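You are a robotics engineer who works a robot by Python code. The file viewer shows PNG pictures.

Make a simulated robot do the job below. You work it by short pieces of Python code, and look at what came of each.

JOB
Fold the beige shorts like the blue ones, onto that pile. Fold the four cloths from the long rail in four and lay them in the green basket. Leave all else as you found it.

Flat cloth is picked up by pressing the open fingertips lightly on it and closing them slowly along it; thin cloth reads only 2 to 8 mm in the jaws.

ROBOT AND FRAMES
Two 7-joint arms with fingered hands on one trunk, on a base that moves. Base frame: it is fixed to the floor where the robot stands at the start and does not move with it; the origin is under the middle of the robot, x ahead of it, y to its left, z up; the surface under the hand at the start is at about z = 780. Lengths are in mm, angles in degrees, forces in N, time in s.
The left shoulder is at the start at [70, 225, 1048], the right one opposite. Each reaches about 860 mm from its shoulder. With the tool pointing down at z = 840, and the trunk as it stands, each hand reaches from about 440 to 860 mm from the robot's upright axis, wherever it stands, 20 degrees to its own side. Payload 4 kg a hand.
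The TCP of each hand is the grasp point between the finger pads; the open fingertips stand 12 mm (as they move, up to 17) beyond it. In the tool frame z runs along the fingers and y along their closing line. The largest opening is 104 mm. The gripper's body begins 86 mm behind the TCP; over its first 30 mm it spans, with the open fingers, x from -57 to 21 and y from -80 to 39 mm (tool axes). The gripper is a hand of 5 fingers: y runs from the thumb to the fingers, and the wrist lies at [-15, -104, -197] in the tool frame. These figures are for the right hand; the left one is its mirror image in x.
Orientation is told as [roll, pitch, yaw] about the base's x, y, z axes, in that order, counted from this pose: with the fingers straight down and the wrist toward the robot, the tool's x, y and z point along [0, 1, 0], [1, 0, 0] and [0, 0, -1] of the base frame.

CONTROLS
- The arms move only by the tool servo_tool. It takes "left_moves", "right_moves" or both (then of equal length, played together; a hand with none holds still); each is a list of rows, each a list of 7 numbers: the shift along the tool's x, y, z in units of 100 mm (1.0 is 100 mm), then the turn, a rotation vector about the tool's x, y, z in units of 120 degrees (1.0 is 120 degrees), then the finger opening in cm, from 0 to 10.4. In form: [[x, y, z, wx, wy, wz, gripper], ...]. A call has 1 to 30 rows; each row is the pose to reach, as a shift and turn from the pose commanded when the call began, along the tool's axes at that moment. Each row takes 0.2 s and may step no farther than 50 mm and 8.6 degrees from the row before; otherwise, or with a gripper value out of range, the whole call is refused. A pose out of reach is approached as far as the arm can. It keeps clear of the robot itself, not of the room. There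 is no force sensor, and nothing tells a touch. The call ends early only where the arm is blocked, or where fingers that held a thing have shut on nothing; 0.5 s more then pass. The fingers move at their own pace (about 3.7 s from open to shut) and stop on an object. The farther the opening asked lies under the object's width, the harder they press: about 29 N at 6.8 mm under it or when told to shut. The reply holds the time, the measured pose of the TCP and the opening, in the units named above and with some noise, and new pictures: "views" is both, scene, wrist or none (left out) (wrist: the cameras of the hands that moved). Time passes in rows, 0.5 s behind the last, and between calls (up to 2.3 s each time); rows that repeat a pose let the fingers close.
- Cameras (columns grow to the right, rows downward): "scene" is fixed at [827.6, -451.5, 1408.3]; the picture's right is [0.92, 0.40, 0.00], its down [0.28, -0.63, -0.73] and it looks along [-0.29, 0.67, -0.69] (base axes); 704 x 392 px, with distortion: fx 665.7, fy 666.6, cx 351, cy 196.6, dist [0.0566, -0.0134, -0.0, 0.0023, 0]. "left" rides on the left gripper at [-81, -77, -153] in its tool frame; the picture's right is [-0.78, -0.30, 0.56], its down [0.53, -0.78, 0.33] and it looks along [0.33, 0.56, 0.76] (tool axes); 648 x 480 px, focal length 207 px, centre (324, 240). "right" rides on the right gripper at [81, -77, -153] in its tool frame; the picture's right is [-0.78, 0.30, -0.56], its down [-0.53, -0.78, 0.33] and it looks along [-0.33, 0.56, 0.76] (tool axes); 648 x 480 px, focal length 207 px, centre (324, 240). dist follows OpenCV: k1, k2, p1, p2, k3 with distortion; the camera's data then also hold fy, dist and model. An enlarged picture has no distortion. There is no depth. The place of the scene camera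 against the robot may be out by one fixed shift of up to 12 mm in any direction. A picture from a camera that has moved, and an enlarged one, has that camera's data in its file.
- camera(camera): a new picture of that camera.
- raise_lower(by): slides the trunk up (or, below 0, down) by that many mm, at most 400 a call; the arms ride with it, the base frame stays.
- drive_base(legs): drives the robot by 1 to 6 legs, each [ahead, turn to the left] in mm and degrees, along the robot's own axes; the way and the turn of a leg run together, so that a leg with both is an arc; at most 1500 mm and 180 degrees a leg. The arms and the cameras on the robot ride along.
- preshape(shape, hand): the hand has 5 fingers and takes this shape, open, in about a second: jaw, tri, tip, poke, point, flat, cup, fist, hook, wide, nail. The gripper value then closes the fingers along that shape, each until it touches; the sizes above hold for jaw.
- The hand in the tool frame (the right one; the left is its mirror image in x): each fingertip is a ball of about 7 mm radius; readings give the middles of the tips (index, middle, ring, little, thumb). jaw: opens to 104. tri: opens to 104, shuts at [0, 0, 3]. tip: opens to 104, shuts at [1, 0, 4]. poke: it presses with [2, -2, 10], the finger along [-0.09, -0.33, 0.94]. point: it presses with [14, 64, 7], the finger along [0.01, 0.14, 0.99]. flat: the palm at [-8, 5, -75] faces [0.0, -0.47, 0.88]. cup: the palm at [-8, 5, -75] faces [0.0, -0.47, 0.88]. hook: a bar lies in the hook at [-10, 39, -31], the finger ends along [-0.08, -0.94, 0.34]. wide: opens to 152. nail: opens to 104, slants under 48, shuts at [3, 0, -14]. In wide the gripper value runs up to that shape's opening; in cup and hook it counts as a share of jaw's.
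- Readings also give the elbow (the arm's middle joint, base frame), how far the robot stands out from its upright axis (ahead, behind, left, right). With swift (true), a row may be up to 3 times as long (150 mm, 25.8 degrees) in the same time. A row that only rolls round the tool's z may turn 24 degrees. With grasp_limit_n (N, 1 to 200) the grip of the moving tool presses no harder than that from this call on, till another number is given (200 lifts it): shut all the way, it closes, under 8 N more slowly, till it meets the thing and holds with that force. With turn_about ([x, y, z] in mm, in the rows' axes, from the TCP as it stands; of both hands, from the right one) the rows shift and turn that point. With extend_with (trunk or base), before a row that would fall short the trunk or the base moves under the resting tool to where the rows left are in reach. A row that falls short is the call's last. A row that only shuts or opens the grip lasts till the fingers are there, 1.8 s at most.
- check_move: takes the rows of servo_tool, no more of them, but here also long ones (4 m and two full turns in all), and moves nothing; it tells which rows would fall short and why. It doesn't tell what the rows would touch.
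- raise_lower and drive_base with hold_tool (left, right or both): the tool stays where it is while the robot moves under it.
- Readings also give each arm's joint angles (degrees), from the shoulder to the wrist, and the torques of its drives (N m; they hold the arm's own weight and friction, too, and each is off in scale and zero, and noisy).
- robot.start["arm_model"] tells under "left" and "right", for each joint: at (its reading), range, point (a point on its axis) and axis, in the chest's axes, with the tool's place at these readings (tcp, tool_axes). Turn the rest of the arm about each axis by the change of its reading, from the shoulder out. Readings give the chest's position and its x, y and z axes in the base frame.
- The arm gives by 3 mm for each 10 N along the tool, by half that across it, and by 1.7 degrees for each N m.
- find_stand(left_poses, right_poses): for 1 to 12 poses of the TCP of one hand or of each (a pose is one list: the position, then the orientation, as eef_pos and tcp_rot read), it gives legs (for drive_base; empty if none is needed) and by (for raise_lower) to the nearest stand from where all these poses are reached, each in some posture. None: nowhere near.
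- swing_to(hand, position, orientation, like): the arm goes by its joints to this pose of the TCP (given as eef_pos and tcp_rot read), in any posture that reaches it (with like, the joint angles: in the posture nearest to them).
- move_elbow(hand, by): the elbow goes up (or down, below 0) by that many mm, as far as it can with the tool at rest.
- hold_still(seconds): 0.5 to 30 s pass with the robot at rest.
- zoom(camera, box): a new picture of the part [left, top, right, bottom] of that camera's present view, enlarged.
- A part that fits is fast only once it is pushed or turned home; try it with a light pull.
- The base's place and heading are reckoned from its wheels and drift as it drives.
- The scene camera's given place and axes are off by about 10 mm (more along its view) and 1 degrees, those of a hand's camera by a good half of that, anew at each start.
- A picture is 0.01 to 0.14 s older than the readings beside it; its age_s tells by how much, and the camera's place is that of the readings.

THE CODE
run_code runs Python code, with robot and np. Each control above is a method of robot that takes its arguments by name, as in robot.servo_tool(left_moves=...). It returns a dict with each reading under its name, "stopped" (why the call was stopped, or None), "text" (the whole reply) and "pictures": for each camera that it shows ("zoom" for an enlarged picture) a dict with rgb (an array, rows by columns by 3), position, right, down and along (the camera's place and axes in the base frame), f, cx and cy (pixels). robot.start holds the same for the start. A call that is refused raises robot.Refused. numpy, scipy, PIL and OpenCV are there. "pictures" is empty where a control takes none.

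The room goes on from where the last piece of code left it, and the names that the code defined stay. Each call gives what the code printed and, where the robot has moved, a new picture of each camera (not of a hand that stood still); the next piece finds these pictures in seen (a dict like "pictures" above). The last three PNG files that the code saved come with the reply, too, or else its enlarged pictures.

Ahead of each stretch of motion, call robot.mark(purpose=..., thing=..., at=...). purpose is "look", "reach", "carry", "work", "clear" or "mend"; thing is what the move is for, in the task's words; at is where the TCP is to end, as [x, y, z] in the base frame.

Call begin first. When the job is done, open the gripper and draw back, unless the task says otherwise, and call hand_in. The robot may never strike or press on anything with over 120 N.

Request:
begin()

```text
The code runs in /workdir/runs/start0.
clock: 0.0
left_eef_pos: [583.8, 166.3, 1003.5]
left_tcp_rot: [0.0, 0.0, 0.2]
left_grip_width: 103.7
left_shape: jaw
left_fingertips: [[-6.4, 58.3, 3.4], [10.9, 58.7, 4.0], [28.2, 59.9, -0.1], [43.3, 57.2, -18.6], [-0.5, -59.6, 2.5]]
left_joint angles: [88.6, 38.2, -60.2, 100.8, 61.6, -98.5, 52.8]
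left_joint torques: [11.37, 0.07, 10.0, -0.02, -0.63, 0.31, -0.18]
left_elbow: [340.0, 415.0, 1051.0]
right_eef_pos: [521.5, -226.1, 984.7]
right_tcp_rot: [0.1, 0.0, 0.0]
right_grip_width: 103.7
right_shape: jaw
right_fingertips: [[5.6, 58.5, 2.8], [-11.6, 59.1, 4.5], [-28.0, 58.6, 0.0], [-43.6, 56.4, -19.3], [0.1, -59.2, 2.0]]
right_joint angles: [85.2, 53.8, -58.0, 116.3, 67.5, -96.8, 54.4]
right_joint torques: [12.63, 0.38, 8.02, -0.21, -0.77, 0.44, -0.15]
right_elbow: [279.0, -481.0, 1041.0]
trunk travel left (down, up): [-543.0, 397.0]
robot x, y, heading: [0.9, 2.9, -0.1]
stands out: [660.0, 270.0, 490.0, 560.0]
chest position: [0.2, 0.0, 1047.9]
chest axes: [[1.0, 0.0, -0.0002], [0.0, 1.0, 0.0], [0.0002, 0.0, 1.0]]
at 0 s; pictures: scene, right, left
```

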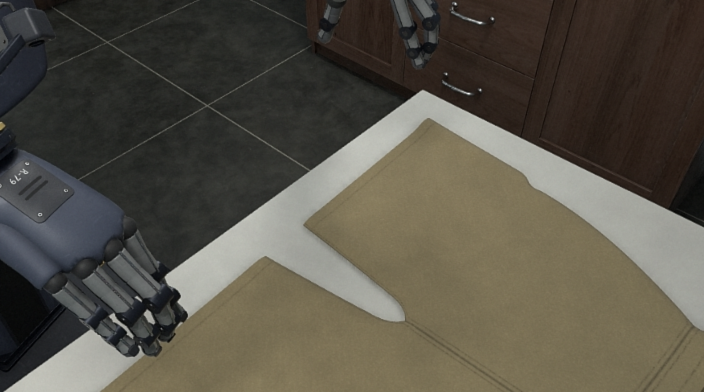

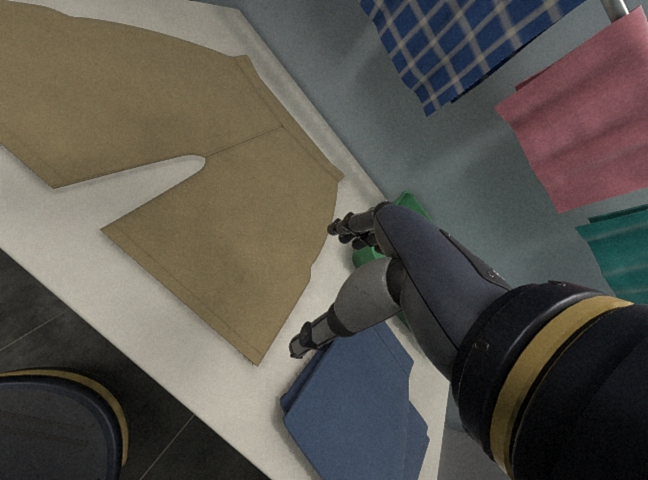

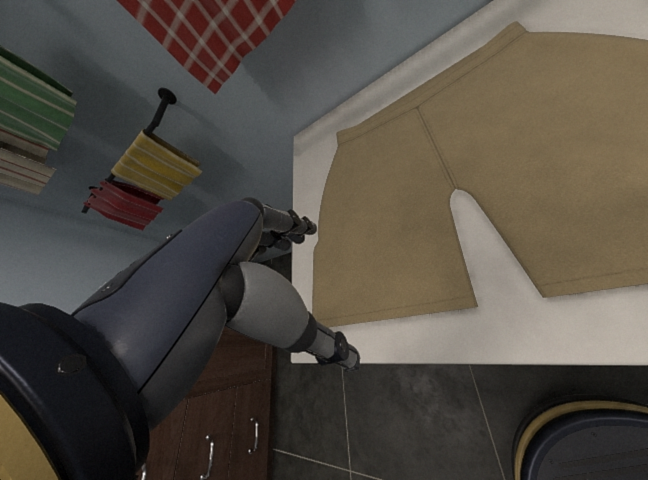

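```python
import numpy as np, cv2, json
from PIL import Image
s=robot.start
print(s.keys())
for k,v in s['pictures'].items():
    print(k,{a:(b if a!='rgb' else b.shape) for a,b in v.items()})
print(json.dumps(s['arm_model'],default=lambda o:np.array(o).tolist()))
print(s['text'])
```

```text
dict_keys(['stopped', 'text', 'clock', 'left_eef_pos', 'left_tcp_rot', 'left_grip_width', 'left_shape', 'left_fingertips', 'left_joint angles', 'left_joint torques', 'left_elbow', 'right_eef_pos', 'right_tcp_rot', 'right_grip_width', 'right_shape', 'right_fingertips', 'right_joint angles', 'right_joint torques', 'right_elbow', 'trunk travel left (down, up)', 'robot x, y, heading', 'stands out', 'chest position', 'chest axes', 'pictures', 'arm_model'])
scene {'position': array([ 827.6, -451.5, 1408.3]), 'right': array([0.9155, 0.4022, 0.    ]), 'down': array([ 0.2764, -0.6291, -0.7265]), 'along': array([-0.2922,  0.6652, -0.6871]), 'f': 665.7, 'cx': 351.0, 'cy': 196.6, 'fy': 666.6, 'dist': array([ 0.0566, -0.0134, -0.    ,  0.0023,  0.    ]), 'model': 'radial', 'age_s': 0.104, 'rgb': (392, 704, 3)}
right {'position': array([ 445. , -144.6, 1137.5]), 'right': array([ 0.296 , -0.7767,  0.5561]), 'down': array([-0.7772, -0.5343, -0.3324]), 'along': array([ 0.5552, -0.3338, -0.7617]), 'f': 207.4, 'cx': 324.0, 'cy': 240.0, 'age_s': 0.106, 'rgb': (480, 648, 3)}
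left {'position': array([ 507.3,   83.7, 1155.5]), 'right': array([-0.2946, -0.7777, -0.5553]), 'down': array([-0.7786,  0.5322, -0.3322]), 'along': array([ 0.554 ,  0.3345, -0.7624]), 'f': 207.4, 'cx': 324.0, 'cy': 240.0, 'age_s': 0.106, 'rgb': (480, 648, 3)}
{"left": {"at": [88.57, 38.15, -60.21, 100.83, 61.59, -98.51, 52.8], "range": [[-66.0, 170.0], [-23.0, 147.0], [-147.0, 147.0], [2.0, 144.0], [-164.0, 164.0], [-115.0, 115.0], [-172.0, 172.0]], "point": [[69.8, 155.0, 0.1], [69.8, 225.0, 0.1], [147.6, 286.2, -1.9], [340.2, 415.2, 3.3], [396.5, 346.8, 52.2], [478.9, 181.0, 153.1], [512.0, 181.1, 109.2]], "axis": [[0.0, -1.0, 0.0], [0.0247, 0.0, 0.9997], [-0.7861, -0.6178, 0.0195], [0.2854, -0.3907, -0.8752], [-0.3908, 0.7863, -0.4785], [-0.634, -0.6068, -0.4794], [-0.6022, -0.0017, 0.7984]], "slides": [false, false, false, false, false, false, false], "tcp": [583.4, 166.3, -44.1], "tool_axes": [[-0.0032, 1.0, -0.0003], [1.0, 0.0032, 0.0004], [0.0004, -0.0003, -1.0]]}, "right": {"at": [85.19, 53.82, -57.97, 116.31, 67.52, -96.78, 54.36], "range": [[-66.0, 170.0], [-23.0, 147.0], [-147.0, 147.0], [2.0, 144.0], [-164.0, 164.0], [-115.0, 115.0], [-172.0, 172.0]], "point": [[69.8, -155.0, 0.1], [69.8, -225.0, 0.1], [128.0, -304.9, -4.8], [278.4, -481.3, -6.8], [334.2, -411.4, 40.6], [416.4, -241.4, 134.2], [449.6, -241.3, 90.3]], "axis": [[0.0, -1.0, 0.0], [-0.0837, 0.0, -0.9965], [0.5882, -0.8072, -0.0494], [-0.3557, -0.3131, 0.8806], [0.3903, 0.8064, 0.4443], [0.6487, -0.5833, 0.4888], [0.6027, 0.0016, -0.798]], "slides": [false, false, false, false, false, false, false], "tcp": [521.1, -226.0, -62.9], "tool_axes": [[-0.0002, 1.0, 0.0018], [1.0, 0.0002, 0.0011], [0.0011, 0.0018, -1.0]]}}
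clock: 0.0
left_eef_pos: [583.8, 166.3, 1003.5]
left_tcp_rot: [0.0, 0.0, 0.2]
left_grip_width: 103.7
left_shape: jaw
left_fingertips: [[-6.4, 58.3, 3.4], [10.9, 58.7, 4.0], [28.2, 59.9, -0.1], [43.3, 57.2, -18.6], [-0.5, -59.6, 2.5]]
left_joint angles: [88.6, 38.2, -60.2, 100.8, 61.6, -98.5, 52.8]
left_joint torques: [11.37, 0.07, 10.0, -0.02, -0.63, 0.31, -0.18]
left_elbow: [340.0, 415.0, 1051.0]
right_eef_pos: [521.5, -226.1, 984.7]
right_tcp_rot: [0.1, 0.0, 0.0]
right_grip_width: 103.7
right_shape: jaw
right_fingertips: [[5.6, 58.5, 2.8], [-11.6, 59.1, 4.5], [-28.0, 58.6, 0.0], [-43.6, 56.4, -19.3], [0.1, -59.2, 2.0]]
right_joint angles: [85.2, 53.8, -58.0, 116.3, 67.5, -96.8, 54.4]
right_joint torques: [12.63, 0.38, 8.02, -0.21, -0.77, 0.44, -0.15]
right_elbow: [279.0, -481.0, 1041.0]
trunk travel left (down, up): [-543.0, 397.0]
robot x, y, heading: [0.9, 2.9, -0.1]
stands out: [660.0, 270.0, 490.0, 560.0]
chest position: [0.2, 0.0, 1047.9]
chest axes: [[1.0, 0.0, -0.0002], [0.0, 1.0, 0.0], [0.0002, 0.0, 1.0]]
at 0 s; pictures: none, as the robot has not moved
```

```python
from scipy.spatial.transform import Rotation as Rot
def proj(c,P):
    P=np.asarray(P,float); d=P-np.array(c['position'])
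    x=d@np.array(c['right']); y=d@np.array(c['down']); z=d@np.array(c['along'])
    z=np.where(z>1e-3,z,np.nan)
    a=x/z;b=y/z
    if 'dist' in c and c['dist'] is not None:
        k1,k2,p1,p2,k3=c['dist']; r2=a*a+b*b; g=1+k1*r2+k2*r2**2+k3*r2**3
        a,b=a*g+2*p1*a*b+p2*(r2+2*a*a), b*g+p1*(r2+2*b*b)+2*p2*a*b
        a=np.where(r2<1.5,a,np.nan)
    return np.stack([c['cx']+c['f']*a,c['cy']+c.get('fy',c['f'])*b],-1)
def ray(c,u,v):
    a=(u-c['cx'])/c['f']; b=(v-c['cy'])/c.get('fy',c['f'])
    if 'dist' in c and c['dist'] is not None:
        p=cv2.undistortPoints(np.array([[[a,b]]],float),np.eye(3),np.array(c['dist'],float))[0,0]; a,b=p
    d=a*np.array(c['right'])+b*np.array(c['down'])+np.array(c['along'])
    return np.array(c['position'],float),d/np.linalg.norm(d)
def hit(c,u,v,z=780,ax=2):
    o,d=ray(c,u,v); return o+d*(z-o[ax])/d[ax]
def tri(*obs):
    A=np.zeros((3,3));b=np.zeros(3);rs=[]
    for c,u,v in obs:
        o,d=ray(c,u,v);M=np.eye(3)-np.outer(d,d);A+=M;b+=M@o;rs.append((o,M))
    P=np.linalg.solve(A,b)
    return P.round(1),[round(float(np.linalg.norm(M@(P-o))),1) for o,M in rs]
def top(c,z=780,xr=(300,1100),yr=(-1100,450),s=0.7,grid=100,gain=1.0):
    xs=np.arange(xr[1],xr[0],-1/s); ys=np.arange(yr[1],yr[0],-1/s)
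    Y,X=np.meshgrid(ys,xs); P=np.stack([X,Y,np.full_like(X,z)],-1)
    uv=np.nan_to_num(proj(c,P),nan=-10).astype(np.float32)
    im=cv2.remap(np.ascontiguousarray(c['rgb']),uv[...,0],uv[...,1],cv2.INTER_CUBIC)
    im=np.clip(im*gain,0,255).astype(np.uint8)
    if grid:
        ov=im.copy()
        for x in np.arange(np.ceil(xr[0]/grid)*grid,xr[1],grid):
            r=int((xr[1]-x)*s); cv2.line(ov,(0,r),(im.shape[1],r),(255,255,0),1); cv2.putText(im,str(int(x)),(2,r-2),0,0.4,(255,60,60),1);cv2.putText(ov,str(int(x)),(2,r-2),0,0.4,(255,60,60),1)
        for y in np.arange(np.ceil(yr[0]/grid)*grid,yr[1],grid):
            q=int((yr[1]-y)*s); cv2.line(ov,(q,0),(q,im.shape[0]),(255,255,0),1); cv2.putText(im,str(int(y)),(q+2,12),0,0.4,(255,60,60),1);cv2.putText(ov,str(int(y)),(q+2,12),0,0.4,(255,60,60),1)
        im=cv2.addWeighted(im,0.75,ov,0.25,0)
    return im
def save(im,n): Image.fromarray(im).save(n+'.png')
P0=s['pictures']
save(top(P0['right'],gain=1.3),'t_r'); save(top(P0['left'],gain=1.3),'t_l'); save(top(P0['scene']),'t_s')
```

```text
at 0 s; pictures: t_r.png, t_l.png, t_s.png
```

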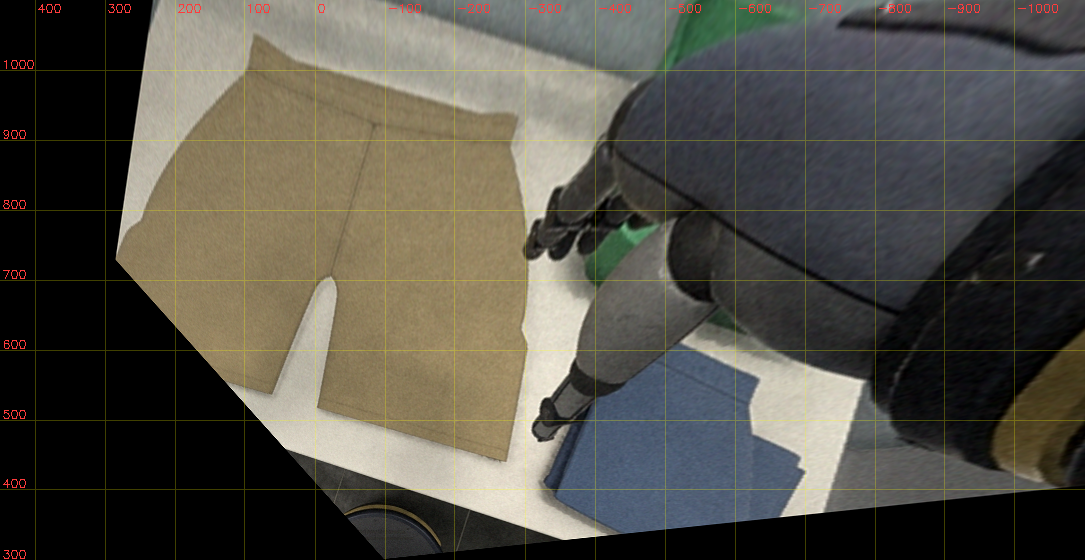

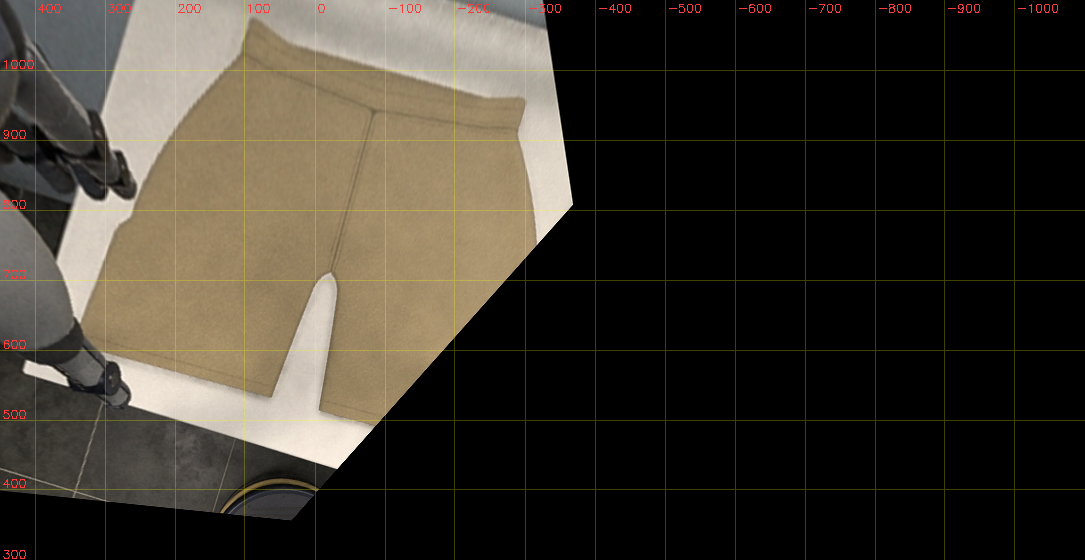

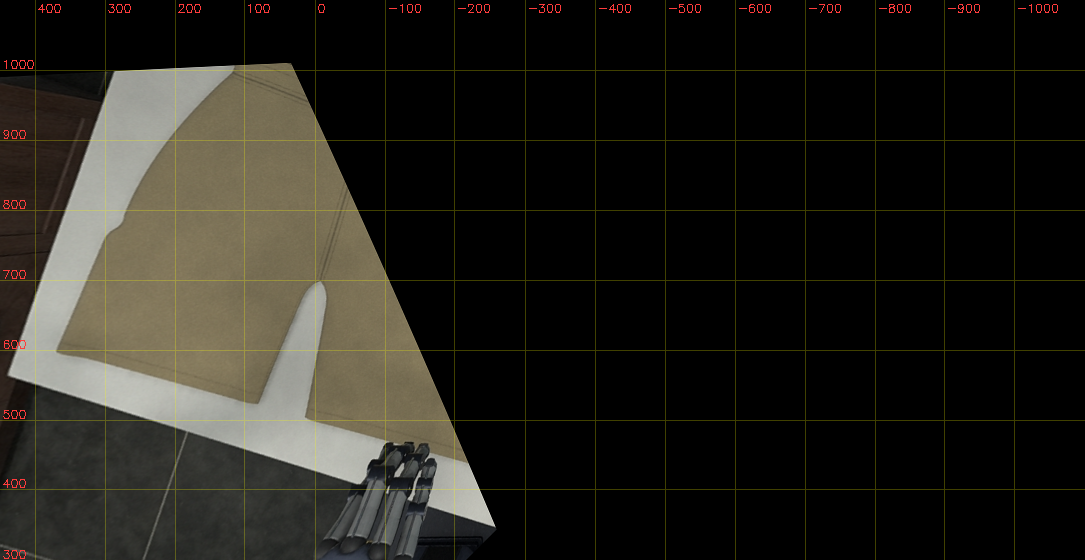

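```python
z1=robot.zoom(camera='right',box=[260,300,460,480])['pictures']['zoom']
z2=robot.zoom(camera='right',box=[340,0,648,310])['pictures']['zoom']
z3=robot.zoom(camera='left',box=[0,0,320,250])['pictures']['zoom']
print(z1['rgb'].shape)
```

```text
(480, 648, 3)
at 0 s; pictures: 002_zoom.png, 003_zoom.png, 004_zoom.png
```

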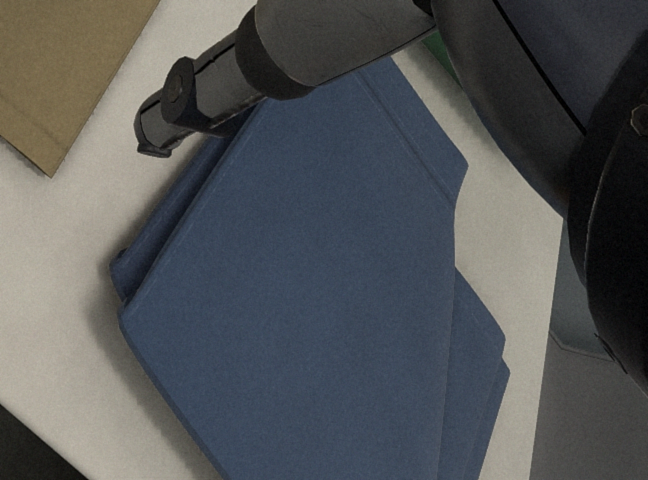

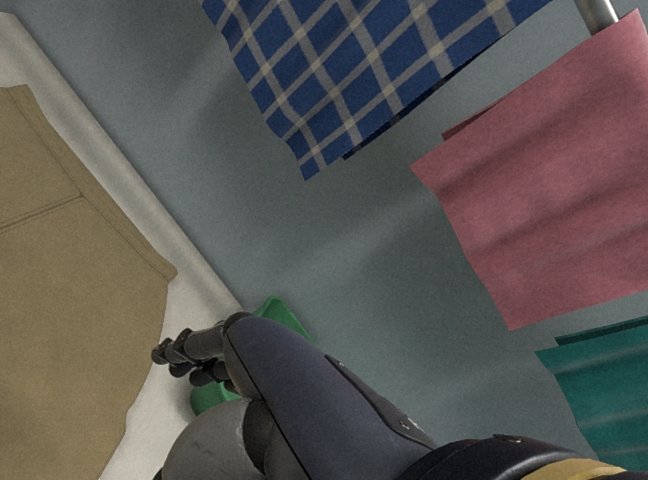

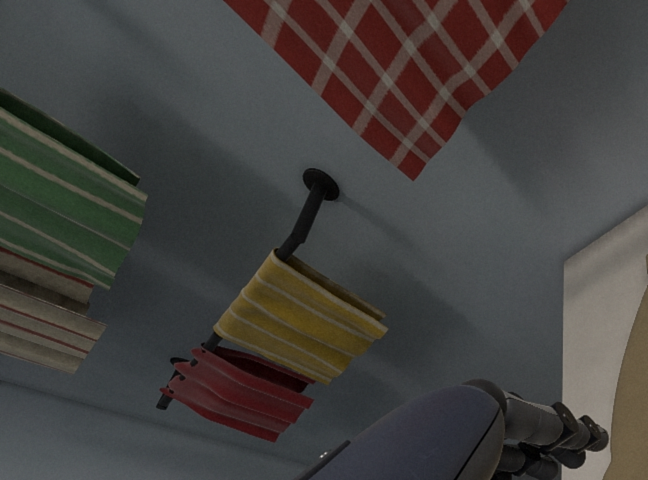

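```python
R_,L_,S_=P0['right'],P0['left'],P0['scene']
print('crotch',tri((R_,205,158),(L_,456,189),(S_,404,320)),tri((R_,205,158),(L_,456,189)))
print('hem in R',tri((R_,101,229),(L_,544,297),(S_,266,257)),tri((R_,101,229),(L_,544,297)))
print('hem in L',tri((R_,53,188),(L_,477,307),(S_,304,225)),tri((R_,53,188),(L_,477,307)))
print('waist c',tri((R_,283,126),(L_,418,107)))
print('waist L',tri((R_,245,55),(L_,338,131)))
print('waist R',tri((R_,344,177),(L_,517,22)))
for n,c,pts in [('L',L_,[(291,363),(640,366),(293,135),(490,3)]),('R',R_,[(0,248),(270,479),(240,8),(388,200),(438,478),(448,390)]),('S',S_,[(423,90),(10,388),(703,225)])]:
    print(n,[hit(c,*p).round(0).tolist() for p in pts])
```

```text
crotch (array([701.6, -20.4, 791.3]), [6.4, 2.6, 4.4]) (array([709.6, -22.2, 777.5]), [1.6, 1.6])
hem in R (array([515.6,  -3.8, 795.8]), [5.6, 2.1, 4.4]) (array([516.2,  -5.2, 785.4]), [1.9, 1.9])
hem in L (array([533.4,  62.9, 793.9]), [7.2, 2.7, 5.8]) (array([534.8,  63.2, 780.4]), [2.6, 2.6])
waist c (array([938.9, -85.1, 774.3]), [4.1, 4.1])
waist L (array([1050. ,   86.2,  786.2]), [8.1, 8.1])
waist R (array([ 941.6, -293.7,  778.6]), [7.2, 7.2])
L [[567.0, 417.0, 780.0], [431.0, -26.0, 780.0], [1236.0, 217.0, 780.0], [1056.0, -323.0, 780.0]]
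R [[459.0, 42.0, 780.0], [329.0, -352.0, 780.0], [1203.0, 192.0, 780.0], [986.0, -464.0, 780.0], [371.0, -731.0, 780.0], [536.0, -777.0, 780.0]]
S [[566.0, 438.0, 780.0], [351.0, -252.0, 780.0], [998.0, 291.0, 780.0]]
at 0 s; pictures: none, as the robot has not moved
```

```python
TH=np.radians(-17.4)
RC=np.array([[np.cos(TH),-np.sin(TH),0],[np.sin(TH),np.cos(TH),0],[0,0,1]])  # counter->base
def B(p): return np.asarray(p,float)@RC.T
def C(p): return np.asarray(p,float)@RC
def plane(c,ax,val,ar,br,s=0.7,grid=100,gain=1.2):
    # ax=2: rows u (down = less), cols v ; ax=0: rows z, cols v ; ax=1: rows z, cols u(desc)
    a=np.arange(ar[1],ar[0],-1/s); b=np.arange(br[1],br[0],-1/s)
    Bb,Aa=np.meshgrid(b,a); V=np.full_like(Aa,val)
    P={2:np.stack([Aa,Bb,V],-1),0:np.stack([V,Bb,Aa],-1),1:np.stack([Bb,V,Aa],-1)}[ax]
    uv=np.nan_to_num(proj(c,B(P)),nan=-10).clip(-10,5000).astype(np.float32)
    im=cv2.remap(np.ascontiguousarray(c['rgb']),uv[...,0],uv[...,1],cv2.INTER_CUBIC)
    im=np.clip(im*gain,0,255).astype(np.uint8)
    if grid:
        ov=im.copy()
        for x in np.arange(np.ceil(ar[0]/grid)*grid,ar[1],grid):
            r=int(round((ar[1]-x)*s)); cv2.line(ov,(0,r),(im.shape[1],r),(255,255,0),1)
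            for I in (im,ov): cv2.putText(I,str(int(x)),(2,r-2),0,0.4,(255,60,60),1)
        for y in np.arange(np.ceil(br[0]/grid)*grid,br[1],grid):
            q=int(round((br[1]-y)*s)); cv2.line(ov,(q,0),(q,im.shape[0]),(255,255,0),1)
            for I in (im,ov): cv2.putText(I,str(int(y)),(q+2,12),0,0.4,(255,60,60),1)
        im=cv2.addWeighted(im,0.78,ov,0.22,0)
    return im
def topc(c,z=780,ur=(350,1150),vr=(-650,650),s=0.8,**k): return plane(c,2,z,ur,vr,s,**k)
def hc(c,u,v,val=780,ax=2):
    o,d=ray(c,u,v);o=C(o);d=C(d); return (o+d*(val-o[ax])/d[ax]).round(1)
save(topc(R_),'a')
save(plane(R_,0,1020,(700,1700),(-900,900),0.6),'b'); save(plane(L_,0,1020,(700,1700),(-200,1600),0.6),'c')
```

```text
at 0 s; pictures: a.png, b.png, c.png
```

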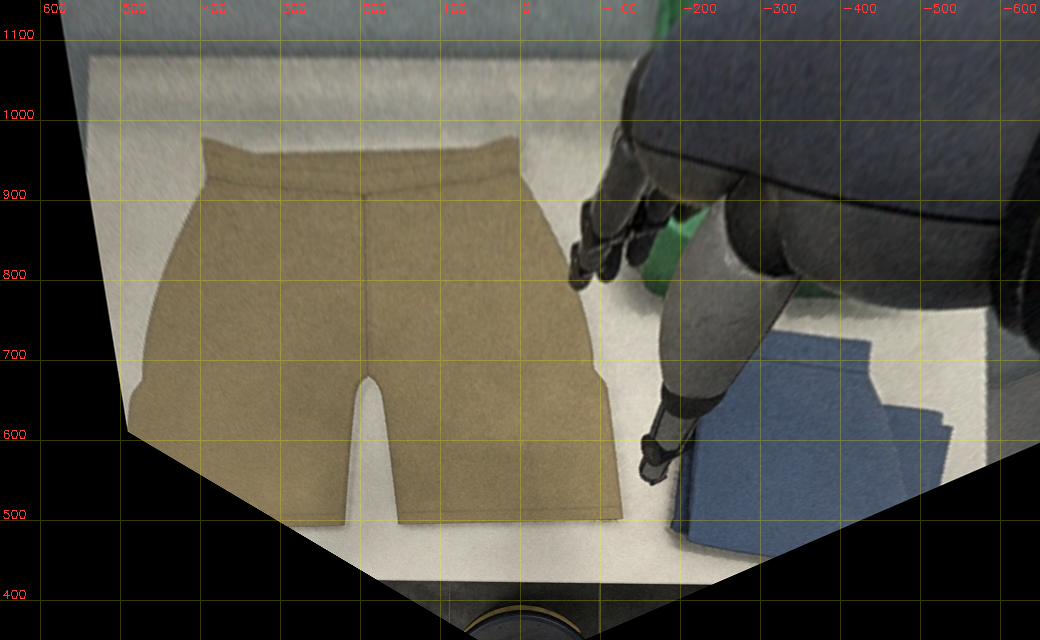

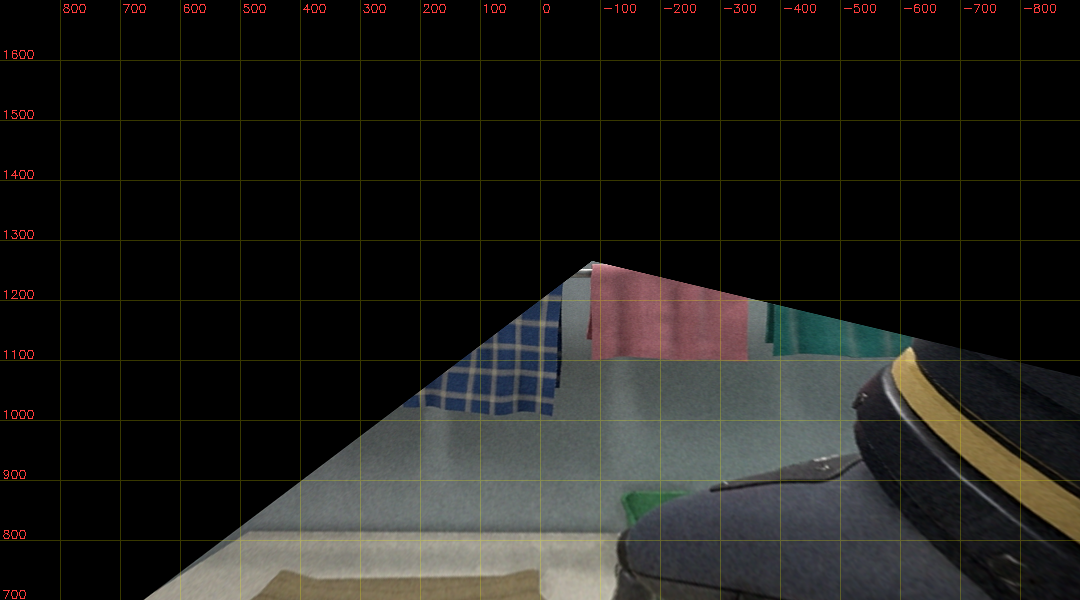

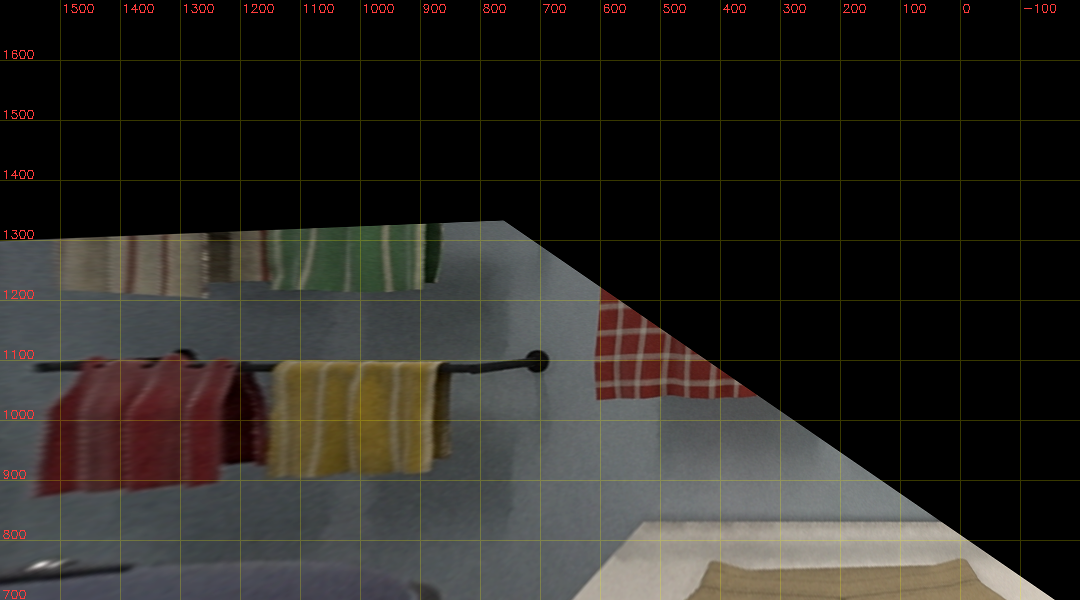

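```python
for z in (0,100,200,300):
    print(z,[hit(R_,*p,z=z)[:2].round(0).tolist() for p in [(0,373),(40,370),(80,377),(110,395),(127,425),(128,460)]],[hit(L_,*p,z=z)[:2].round(0).tolist() for p in [(513,475),(515,440),(535,412),(570,401),(640,402)]])
a=plane(L_,2,0,(-400,1600),(-600,2000),0.35,grid=200,gain=1.8); b=plane(S_,2,0,(-400,1600),(-600,2000),0.35,grid=200,gain=1.8)
save(a,'a');save(b,'b')
z4=robot.zoom(camera='right',box=[270,330,370,430])['pictures']['zoom']
save(z4['rgb'],'c')
```

```text
0 [[195.0, 187.0], [223.0, 115.0], [232.0, 13.0], [207.0, -96.0], [144.0, -197.0], [64.0, -260.0]] [[88.0, 244.0], [168.0, 179.0], [225.0, 73.0], [232.0, -37.0], [196.0, -185.0]]
100 [[217.0, 158.0], [243.0, 92.0], [251.0, -1.0], [228.0, -100.0], [171.0, -192.0], [98.0, -250.0]] [[124.0, 231.0], [197.0, 171.0], [250.0, 74.0], [256.0, -26.0], [223.0, -162.0]]
200 [[239.0, 128.0], [262.0, 69.0], [269.0, -14.0], [249.0, -104.0], [197.0, -188.0], [131.0, -240.0]] [[161.0, 217.0], [227.0, 163.0], [274.0, 75.0], [280.0, -16.0], [250.0, -139.0]]
300 [[261.0, 99.0], [282.0, 46.0], [288.0, -28.0], [270.0, -108.0], [224.0, -183.0], [165.0, -230.0]] [[197.0, 203.0], [256.0, 154.0], [298.0, 76.0], [304.0, -5.0], [277.0, -115.0]]
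at 0 s; pictures: a.png, b.png, c.png
```

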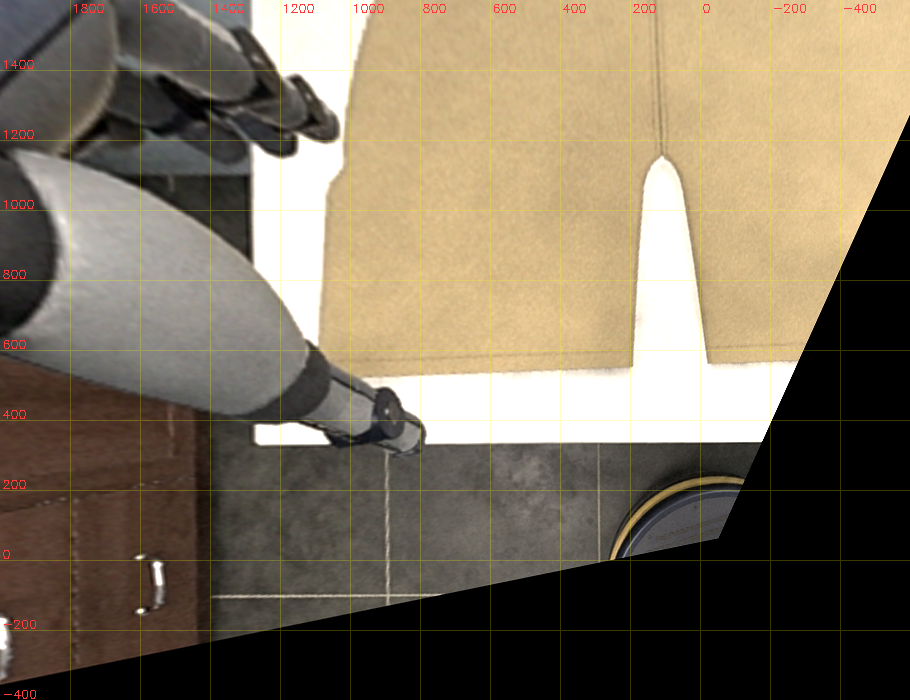

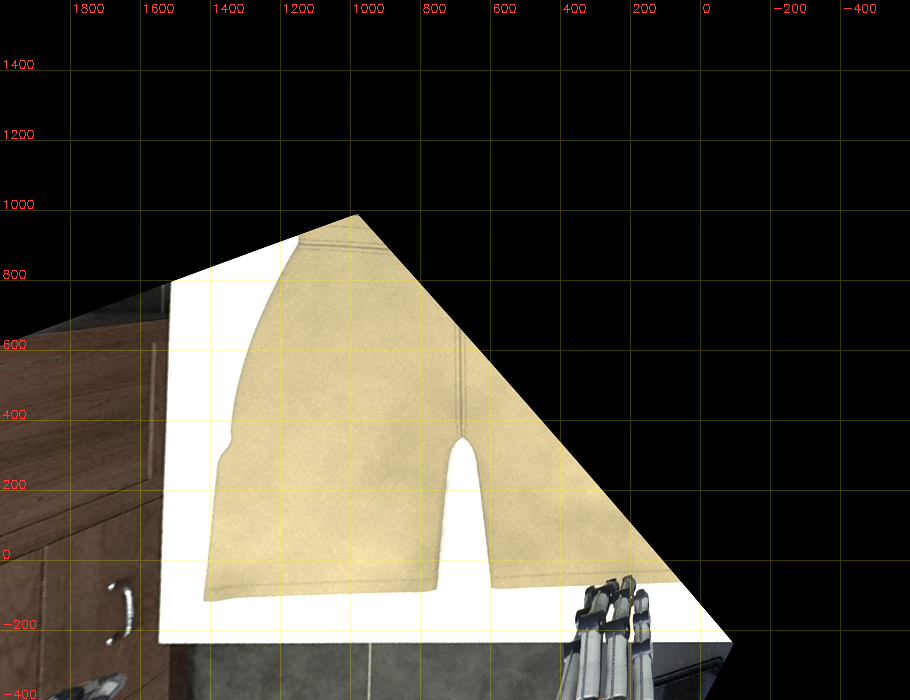

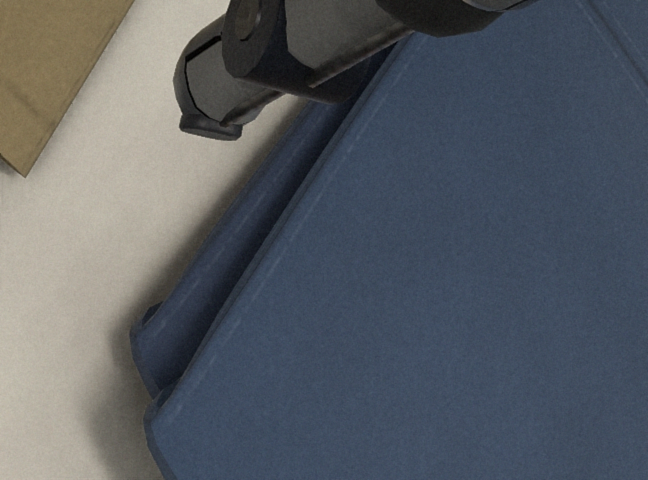

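```python
from scipy.optimize import least_squares
AM=s['arm_model']
def fk(h,q):
    m=AM[h]; R=np.eye(3); t=np.zeros(3); pts=[]
    for i in range(7):
        p=np.array(m['point'][i]); a=np.array(m['axis'][i]); a=a/np.linalg.norm(a)
        pts.append(R@p+t)
        Ri=Rot.from_rotvec(a*np.radians(q[i]-m['at'][i])).as_matrix()
        t=R@(p-Ri@p)+t; R=R@Ri
    return R@np.array(m['tcp'])+t, R@np.array(m['tool_axes']).T, np.array(pts)
R0=np.array([[0,1,0],[1,0,0],[0,0,-1.]])
def rpy2R(r): return Rot.from_euler('xyz',r,degrees=True).as_matrix()@R0
def R2rpy(R): return Rot.from_matrix(R@R0.T).as_euler('xyz',degrees=True)
for h in ('left','right'):
    p,R,pts=fk(h,s[h+'_joint angles']); print(p,R2rpy(R),pts.round(0).tolist())
def ik(h,p,R,q0,w=0.02,qn=None):
    rg=np.array(AM[h]['range']); q0=np.clip(q0,rg[:,0]+3.01,rg[:,1]-3.01)
    qn=q0 if qn is None else np.array(qn)
    def f(q):
        pp,RR,_=fk(h,q)
        return np.r_[pp-p,Rot.from_matrix(RR@R.T).as_rotvec()*200,w*(q-qn)]
    r=least_squares(f,q0,bounds=(rg[:,0]+3,rg[:,1]-3),max_nfev=60)
    e=f(r.x); return r.x,np.linalg.norm(e[:3]),np.degrees(np.linalg.norm(e[3:6])/200)
def Rc(yaw=0,pitch=0,roll=0):
    # orientation in the counter frame: first tilt forward-up by pitch (fingers swing toward +u), sideways by roll, then yaw
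    return Rot.from_euler('z',yaw,degrees=True).as_matrix()@Rot.from_euler('y',-pitch,degrees=True).as_matrix()@Rot.from_euler('x',roll,degrees=True).as_matrix()@R0
def tochest(p,R,base):
    # base=(u,v,heading rel. counter, chest z)
    Rb=Rot.from_euler('z',base[2],degrees=True).as_matrix()
    return Rb.T@(np.array(p,float)-[base[0],base[1],base[3]]),Rb.T@R,Rb
def tryik(h,poses,base,q=None):
    q=np.array(s[h+'_joint angles']) if q is None else q
    for p,R in poses:
        pc,Rr,Rb=tochest(p,R,base); q,e,a=ik(h,pc,Rr,q); pts=fk(h,q)[2]@Rb.T+[base[0],base[1],base[3]]
        print(h,np.round(p),'err %.0f %.0f'%(e,a),'q',q.round(0),'elb',pts[3].round(0),'wr',pts[5].round(0))
    return q
np.set_printoptions(suppress=True,linewidth=200,precision=1)
print(C(s['left_eef_pos']),C(s['right_eef_pos']))
for nm,c,pts in [('R',R_,[(205,158),(101,229),(53,188),(258,365),(283,126),(245,55),(344,177),(311,268)]),('L',L_,[(456,189),(544,297),(477,307),(418,107),(338,131),(517,22),(313,245)]),('S',S_,[(404,320),(266,257),(304,225),(428,119),(527,176),(695,327)])]:
    print(nm,[hc(c,*p)[:2].tolist() for p in pts])
```

```text
[583.57469306 166.79645828 -43.78201384] [-0.0427703  -0.04547013  0.25021319] [[70.0, 155.0, 0.0], [70.0, 225.0, 0.0], [148.0, 286.0, -2.0], [340.0, 415.0, 3.0], [396.0, 347.0, 52.0], [479.0, 181.0, 153.0], [512.0, 182.0, 109.0]]
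[ 521.14964299 -225.96369655  -63.00018734] [ 0.09402503 -0.05010553 -0.02656754] [[70.0, -155.0, 0.0], [70.0, -225.0, 0.0], [128.0, -305.0, -5.0], [278.0, -481.0, -7.0], [334.0, -411.0, 41.0], [416.0, -241.0, 134.0], [450.0, -241.0, 90.0]]
[ 507.4  333.3 1003.5] [565.2 -59.8 984.7]
R [[680.4, 189.2], [496.4, 151.9], [494.1, 220.6], [504.0, -128.0], [907.8, 194.6], [970.9, 395.5], [971.9, 1.0], [688.3, -94.9]]
L [[684.0, 191.2], [492.7, 148.2], [488.8, 220.2], [920.8, 199.8], [999.2, 402.3], [996.8, -1.3], [666.6, 503.0]]
S [[668.8, 202.2], [479.9, 164.3], [477.0, 235.7], [462.6, 529.1], [647.2, 512.4], [918.0, 410.4]]
at 0 s; pictures: none, as the robot has not moved
```

```python
def enh(im,lo=20,hi=130):
    return np.clip((im.astype(float)-lo)*255/(hi-lo),0,255).astype(np.uint8)
def zoomavg(cam,box,n=4):
    zs=[robot.zoom(camera=cam,box=box)['pictures']['zoom'] for _ in range(n)]
    z=dict(zs[0]); z['rgb']=np.mean([a['rgb'] for a in zs],0).astype(np.uint8); return z
z5=zoomavg('right',[350,380,450,480]); save(enh(z5['rgb'],30,130),'a')
z6=zoomavg('right',[330,305,430,405]); save(enh(z6['rgb'],30,130),'b')
z7=zoomavg('right',[270,380,330,480]); save(enh(z7['rgb'],20,130),'c')
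```

```text
at 0 s; pictures: a.png, b.png, c.png
```

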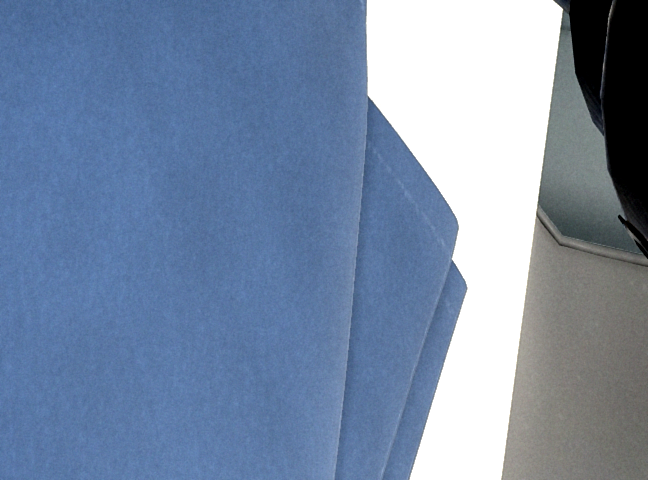

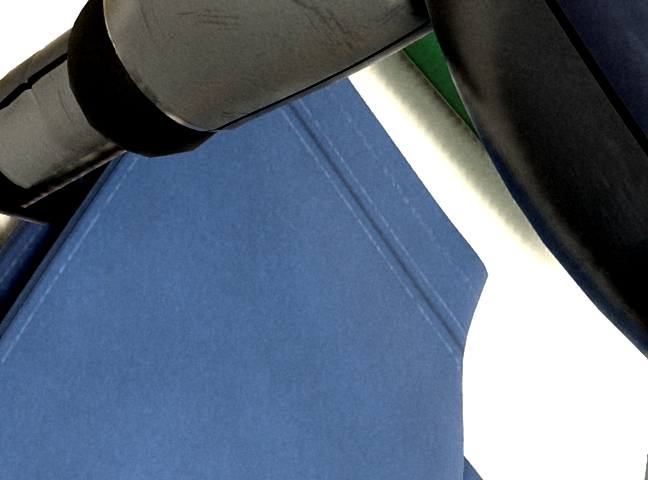

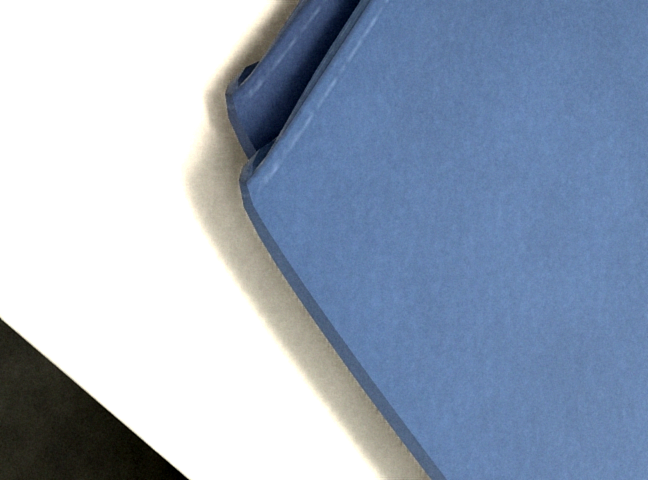

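```python
za=zoomavg('scene',[400,90,560,210],3); save(za['rgb'],'a')
zb=zoomavg('scene',[240,200,420,335],3); save(zb['rgb'],'b')
zc=zoomavg('left',[300,80,440,185],3); save(enh(zc['rgb'],0,190),'c')
```

```text
at 0 s; pictures: a.png, b.png, c.png
```

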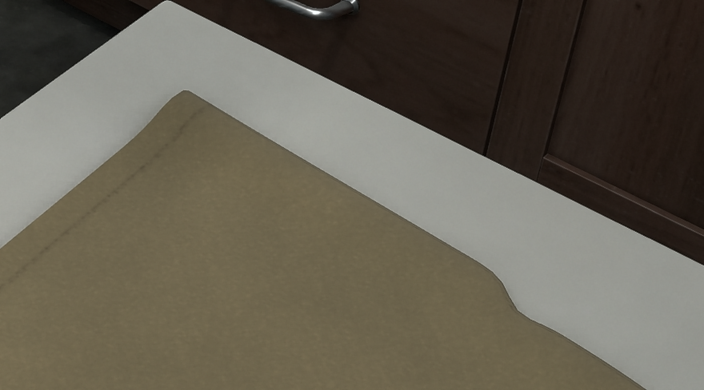

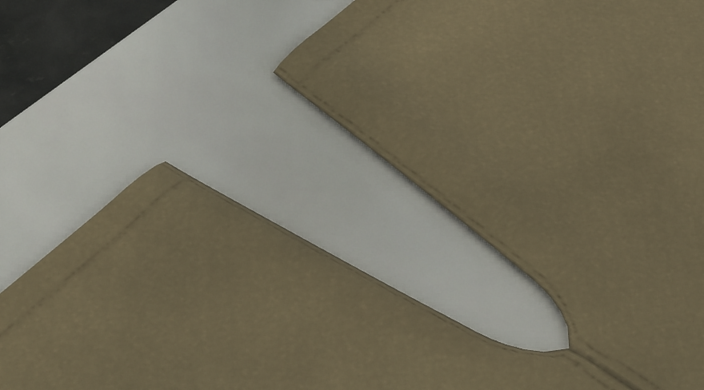

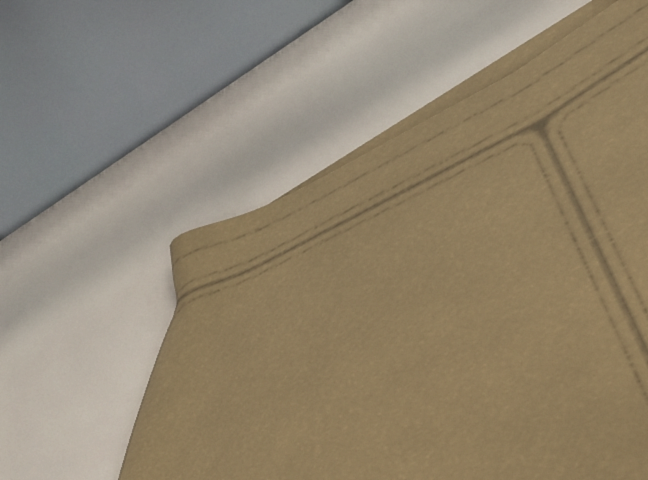

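```python
def Rz(a): return Rot.from_euler('z',a,degrees=True).as_matrix()
def Ry(a): return Rot.from_euler('y',a,degrees=True).as_matrix()
def Rx(a): return Rot.from_euler('x',a,degrees=True).as_matrix()
def Ro(yaw=0,fwd=0,side=0):
    # yaw first, then lean: fingers swing to +u by fwd, to +v by side
    return Rx(side)@Ry(-fwd)@Rz(yaw)@R0
for base in [(115,140,45,1048),(115,200,35,1048),(115,200,45,1000),(115,36,45,1000)]:
    print(base)
    tryik('right',[([700,150,950],Ro(50,10)),([945,368,792],Ro(75,25)),([945,300,880],Ro(75,25,10)),([945,198,950],Ro(75,25)),([950,20,810],Ro(75,25,0))],base)
    tryik('left',[([500,450,950],Ro(0,0)),([510,481,792],Ro(-60,0)),([510,186,1040],Ro(-60,0)),([520,-110,810],Ro(-60,0,-20))],base)
```

```text
(115, 140, 45, 1048)
right [700 150 950] err 0 0 q [  20.   52.   26.  131.   58. -110.   10.] elb [571. -95. 869.] wr [ 611.   60. 1135.]
right [945 368 792] err 0 0 q [ 52.  28.  -9.  57.  38. -61. -48.] elb [604.  93. 884.] wr [850. 263. 965.]
right [945 300 880] err 0 0 q [ 47.  37.   2.  71.  49. -69. -48.] elb [610.  37. 884.] wr [ 850.  167. 1033.]
right [945 198 950] err 0 0 q [ 53.  48.   1.  74.  52. -85. -50.] elb [630. -10. 931.] wr [ 850.   93. 1123.]
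right [950  20 810] err 0 0 q [ 21.  49.  34.  70.  59. -81. -75.] elb [570. -87. 861.] wr [855. -85. 983.]
left [500 450 950] err 0 0 q [ 83.  18. -64. 106.  67. -85.  37.] elb [ 169.  634. 1018.] wr [ 396.  465. 1147.]
left [510 481 792] err 0 0 q [ 64.  14. -59.  78.  88. -82. -50.] elb [170. 602. 915.] wr [471. 579. 989.]
left [ 510  186 1040] err 0 0 q [ 91. -18. -56.  83.  90. -87.  -4.] elb [ 306.  484. 1066.] wr [ 471.  284. 1237.]
left [ 520 -110  810] err 82 17 q [ 41. -20. -90.  91.  49. -34.   5.] elb [240. 397. 820.] wr [405. 143. 891.]
(115, 200, 35, 1048)
right [700 150 950] err 0 0 q [ 82.  93. -64. 127.  80. -65.  20.] elb [ 490. -215. 1057.] wr [ 611.   60. 1135.]
right [945 368 792] err 0 0 q [ 74.  38. -72.  52.  79. -40. -39.] elb [624.  50. 978.] wr [850. 263. 965.]
right [945 300 880] err 0 0 q [ 74.  53. -64.  65.  90. -42. -42.] elb [615. -34. 997.] wr [ 850.  167. 1033.]
right [945 198 950] err 0 0 q [ 83.  61. -64.  67.  89. -59. -47.] elb [ 604.  -75. 1036.] wr [ 850.   93. 1123.]
right [950  20 810] err 0 0 q [ 59.  76. -60.  60. 119. -48. -81.] elb [ 553. -154. 1007.] wr [855. -85. 983.]
left [500 450 950] err 0 0 q [ 83.  24. -64. 117.  65. -92.  51.] elb [ 230.  696. 1021.] wr [ 396.  465. 1147.]
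left [510 481 792] err 0 0 q [ 60.  26. -60.  96.  85. -77. -35.] elb [190. 684. 906.] wr [471. 579. 989.]
left [ 510  186 1040] err 0 0 q [ 93. -15. -58.  88.  87. -85.   8.] elb [ 358.  523. 1074.] wr [ 471.  284. 1237.]
left [ 520 -110  810] err 90 17 q [ 46. -20. -90.  89.  42. -31.  17.] elb [296. 441. 836.] wr [422. 162. 891.]
(115, 200, 45, 1000)
right [700 150 950] err 0 0 q [ 96. 107. -66. 128.  89. -75.  15.] elb [ 493. -193.  999.] wr [ 611.   60. 1135.]
right [945 368 792] err 0 0 q [ 78.  59. -76.  67.  81. -42. -30.] elb [646.  29. 965.] wr [850. 263. 965.]
right [945 300 880] err 0 0 q [ 80.  72. -70.  75.  94. -43. -37.] elb [626. -43. 985.] wr [ 850.  167. 1033.]
right [945 198 950] err 0 0 q [ 90.  77. -66.  72.  92. -65. -45.] elb [ 613.  -70. 1008.] wr [ 850.   93. 1123.]
right [950  20 810] err 0 0 q [ 82.  95. -87.  65. 127. -49. -82.] elb [ 552. -149. 1002.] wr [855. -85. 983.]
left [500 450 950] err 0 0 q [ 90.  10. -63. 105.  69. -91.  45.] elb [ 208.  669. 1007.] wr [ 396.  465. 1147.]
left [510 481 792] err 0 0 q [ 67.  11. -60.  86.  87. -83. -38.] elb [190. 656. 881.] wr [471. 579. 989.]
left [ 510  186 1040] err 0 0 q [113. -20. -66.  73. 110. -73.  -4.] elb [ 293.  513. 1124.] wr [ 471.  284. 1237.]
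left [ 520 -110  810] err 124 25 q [ 34. -20. -90.  96.  40. -32.   8.] elb [218. 435. 748.] wr [376. 185. 845.]
(115, 36, 45, 1000)
right [700 150 950] err 0 0 q [ 83.  74. -55. 122.  70. -86.  36.] elb [ 620. -219.  999.] wr [ 611.   60. 1135.]
right [945 368 792] err 0 0 q [ 79.  26. -62.  32.  69. -45. -37.] elb [628.  47. 954.] wr [850. 263. 965.]
right [945 300 880] err 0 0 q [ 78.  45. -57.  58.  72. -48. -29.] elb [651. -60. 959.] wr [ 850.  167. 1033.]
right [945 198 950] err 0 0 q [ 86.  54. -57.  63.  74. -66. -34.] elb [ 652. -110.  997.] wr [ 850.   93. 1123.]
right [950  20 810] err 0 0 q [ 65.  82. -64.  75. 100. -44. -52.] elb [ 597. -258.  980.] wr [855. -85. 983.]
left [500 450 950] err 0 0 q [ 86.  24. -57.  92.  74. -86.  19.] elb [141. 546. 988.] wr [ 396.  465. 1147.]
left [510 481 792] err 0 0 q [ 71.  14. -53.  60.  92. -92. -64.] elb [178. 511. 909.] wr [471. 579. 989.]
left [ 510  186 1040] err 0 0 q [ 95.  -8. -50.  78.  98. -94. -14.] elb [ 277.  428. 1042.] wr [ 471.  284. 1237.]
left [ 520 -110  810] err 29 6 q [ 74. -20. -90.  90.  78. -34.   8.] elb [305. 358. 918.] wr [455.  87. 942.]
at 0 s; pictures: none, as the robot has not moved
```

```python
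for base in [(120,40,17.4,1048),(120,40,30,1048),(120,40,30,1000)]:
    print(base)
    for yaw,fw in ((60,25),(75,30)):
        tryik('right',[([700,150,950],Ro(40,10)),([945,368,792],Ro(yaw,fw)),([945,198,950],Ro(yaw,fw)),([950,20,810],Ro(yaw,fw,0))],base)
    tryik('left',[([500,450,950],Ro(0,0)),([510,481,792],Ro(-75,0)),([510,186,1040],Ro(-75,0)),([520,-110,810],Ro(-75,0,-20))],base)
```

```text
(120, 40, 17.4, 1048)
right [700 150 950] err 0 0 q [ 84.  32. -68. 106.  54. -83.  44.] elb [ 577. -220. 1027.] wr [ 596.   71. 1132.]
right [945 368 792] err 58 9 q [ 78. -16. -71.   7.  66. -20. -26.] elb [515.  41. 992.] wr [761. 223. 939.]
right [945 198 950] err 0 0 q [ 90.   7. -67.  29.  73. -48. -30.] elb [ 574.  -74. 1058.] wr [ 826.  100. 1112.]
right [950  20 810] err 0 0 q [ 72.  34. -65.  55.  78. -39. -37.] elb [ 564. -236.  967.] wr [831. -78. 972.]
right [700 150 950] err 0 0 q [ 84.  32. -68. 106.  54. -83.  44.] elb [ 577. -220. 1027.] wr [ 596.   71. 1132.]
right [945 368 792] err 60 9 q [ 79. -15. -73.   7.  82. -21. -55.] elb [518.  38. 993.] wr [765. 218. 941.]
right [945 198 950] err 0 0 q [ 92.   5. -70.  23.  86. -49. -55.] elb [ 571.  -63. 1068.] wr [ 835.   93. 1115.]
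right [950  20 810] err 0 0 q [ 74.  34. -68.  51.  90. -42. -62.] elb [ 567. -231.  975.] wr [840. -85. 975.]
left [500 450 950] err 0 0 q [ 77.  71. -56. 121.  79. -79.  31.] elb [ 143.  605. 1033.] wr [ 396.  465. 1147.]
left [510 481 792] err 0 0 q [ 55.  59. -50.  87. 107. -86. -71.] elb [189. 584. 952.] wr [497. 586. 989.]
left [ 510  186 1040] err 0 0 q [ 90.  29. -54. 105. 108. -88. -11.] elb [ 358.  504. 1059.] wr [ 497.  291. 1237.]
left [ 520 -110  810] err 0 0 q [ 58.  -1. -75.  97.  67. -51.  -3.] elb [398. 335. 880.] wr [507.  56. 960.]
(120, 40, 30, 1048)
right [700 150 950] err 0 0 q [ 81.  50. -63. 117.  55. -87.  48.] elb [ 607. -219. 1023.] wr [ 596.   71. 1132.]
right [945 368 792] err 18 3 q [ 79.  -3. -62.   7.  62. -26. -29.] elb [556.  73. 996.] wr [804. 254. 948.]
right [945 198 950] err 0 0 q [ 83.  33. -62.  58.  61. -55. -15.] elb [ 623. -118. 1025.] wr [ 826.  100. 1112.]
right [950  20 810] err 0 0 q [ 63.  57. -60.  71.  75. -38. -28.] elb [ 581. -262.  968.] wr [831. -78. 972.]
right [700 150 950] err 0 0 q [ 81.  50. -63. 117.  55. -87.  48.] elb [ 607. -219. 1023.] wr [ 596.   71. 1132.]
right [945 368 792] err 20 4 q [ 79.  -2. -62.   7.  74. -28. -55.] elb [559.  69. 997.] wr [809. 247. 950.]
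right [945 198 950] err 0 0 q [ 85.  33. -63.  55.  71. -55. -37.] elb [ 623. -117. 1030.] wr [ 836.   93. 1115.]
right [950  20 810] err 0 0 q [ 63.  56. -58.  68.  85. -41. -53.] elb [ 582. -258.  967.] wr [840. -85. 975.]
left [500 450 950] err 0 0 q [ 78.  49. -56. 111.  74. -83.  27.] elb [ 146.  589. 1010.] wr [ 396.  465. 1147.]
left [510 481 792] err 0 0 q [ 62.  36. -50.  74.  97. -94. -73.] elb [195. 550. 928.] wr [497. 586. 989.]
left [ 510  186 1040] err 0 0 q [ 88.  10. -52.  93. 103. -93. -18.] elb [ 330.  471. 1047.] wr [ 497.  291. 1237.]
left [ 520 -110  810] err 0 0 q [ 57. -15. -76.  86.  73. -53. -15.] elb [349. 311. 879.] wr [507.  56. 960.]
(120, 40, 30, 1000)
right [700 150 950] err 0 0 q [ 87.  48. -61. 114.  60. -91.  45.] elb [ 612. -208.  997.] wr [ 596.   71. 1132.]
right [945 368 792] err 14 3 q [ 84.  -3. -62.   7.  62. -31. -29.] elb [559.  74. 973.] wr [808. 258. 948.]
right [945 198 950] err 0 0 q [ 88.  31. -61.  54.  63. -59. -17.] elb [ 623. -108. 1002.] wr [ 826.  100. 1112.]
right [950  20 810] err 0 0 q [ 68.  58. -59.  72.  75. -44. -27.] elb [ 584. -263.  937.] wr [831. -78. 972.]
right [700 150 950] err 0 0 q [ 87.  48. -61. 114.  60. -91.  45.] elb [ 612. -208.  997.] wr [ 596.   71. 1132.]
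right [945 368 792] err 16 3 q [ 84.  -2. -59.   7.  70. -33. -53.] elb [562.  70. 974.] wr [814. 250. 949.]
right [945 198 950] err 0 0 q [ 88.  30. -59.  51.  69. -60. -39.] elb [ 623. -104. 1003.] wr [ 836.   93. 1115.]
right [950  20 810] err 0 0 q [ 66.  56. -55.  69.  83. -48. -51.] elb [ 586. -257.  931.] wr [840. -85. 975.]
left [500 450 950] err 0 0 q [ 83.  46. -53. 108.  77. -89.  27.] elb [162. 586. 982.] wr [ 396.  465. 1147.]
left [510 481 792] err 0 0 q [ 65.  35. -47.  75.  98. -98. -69.] elb [203. 553. 896.] wr [497. 586. 989.]
left [ 510  186 1040] err 0 0 q [ 93.   8. -49.  87. 106. -97. -18.] elb [ 337.  459. 1032.] wr [ 497.  291. 1237.]
left [ 520 -110  810] err 0 0 q [ 62. -16. -74.  87.  75. -56. -11.] elb [364. 313. 860.] wr [507.  56. 960.]
at 0 s; pictures: none, as the robot has not moved
```

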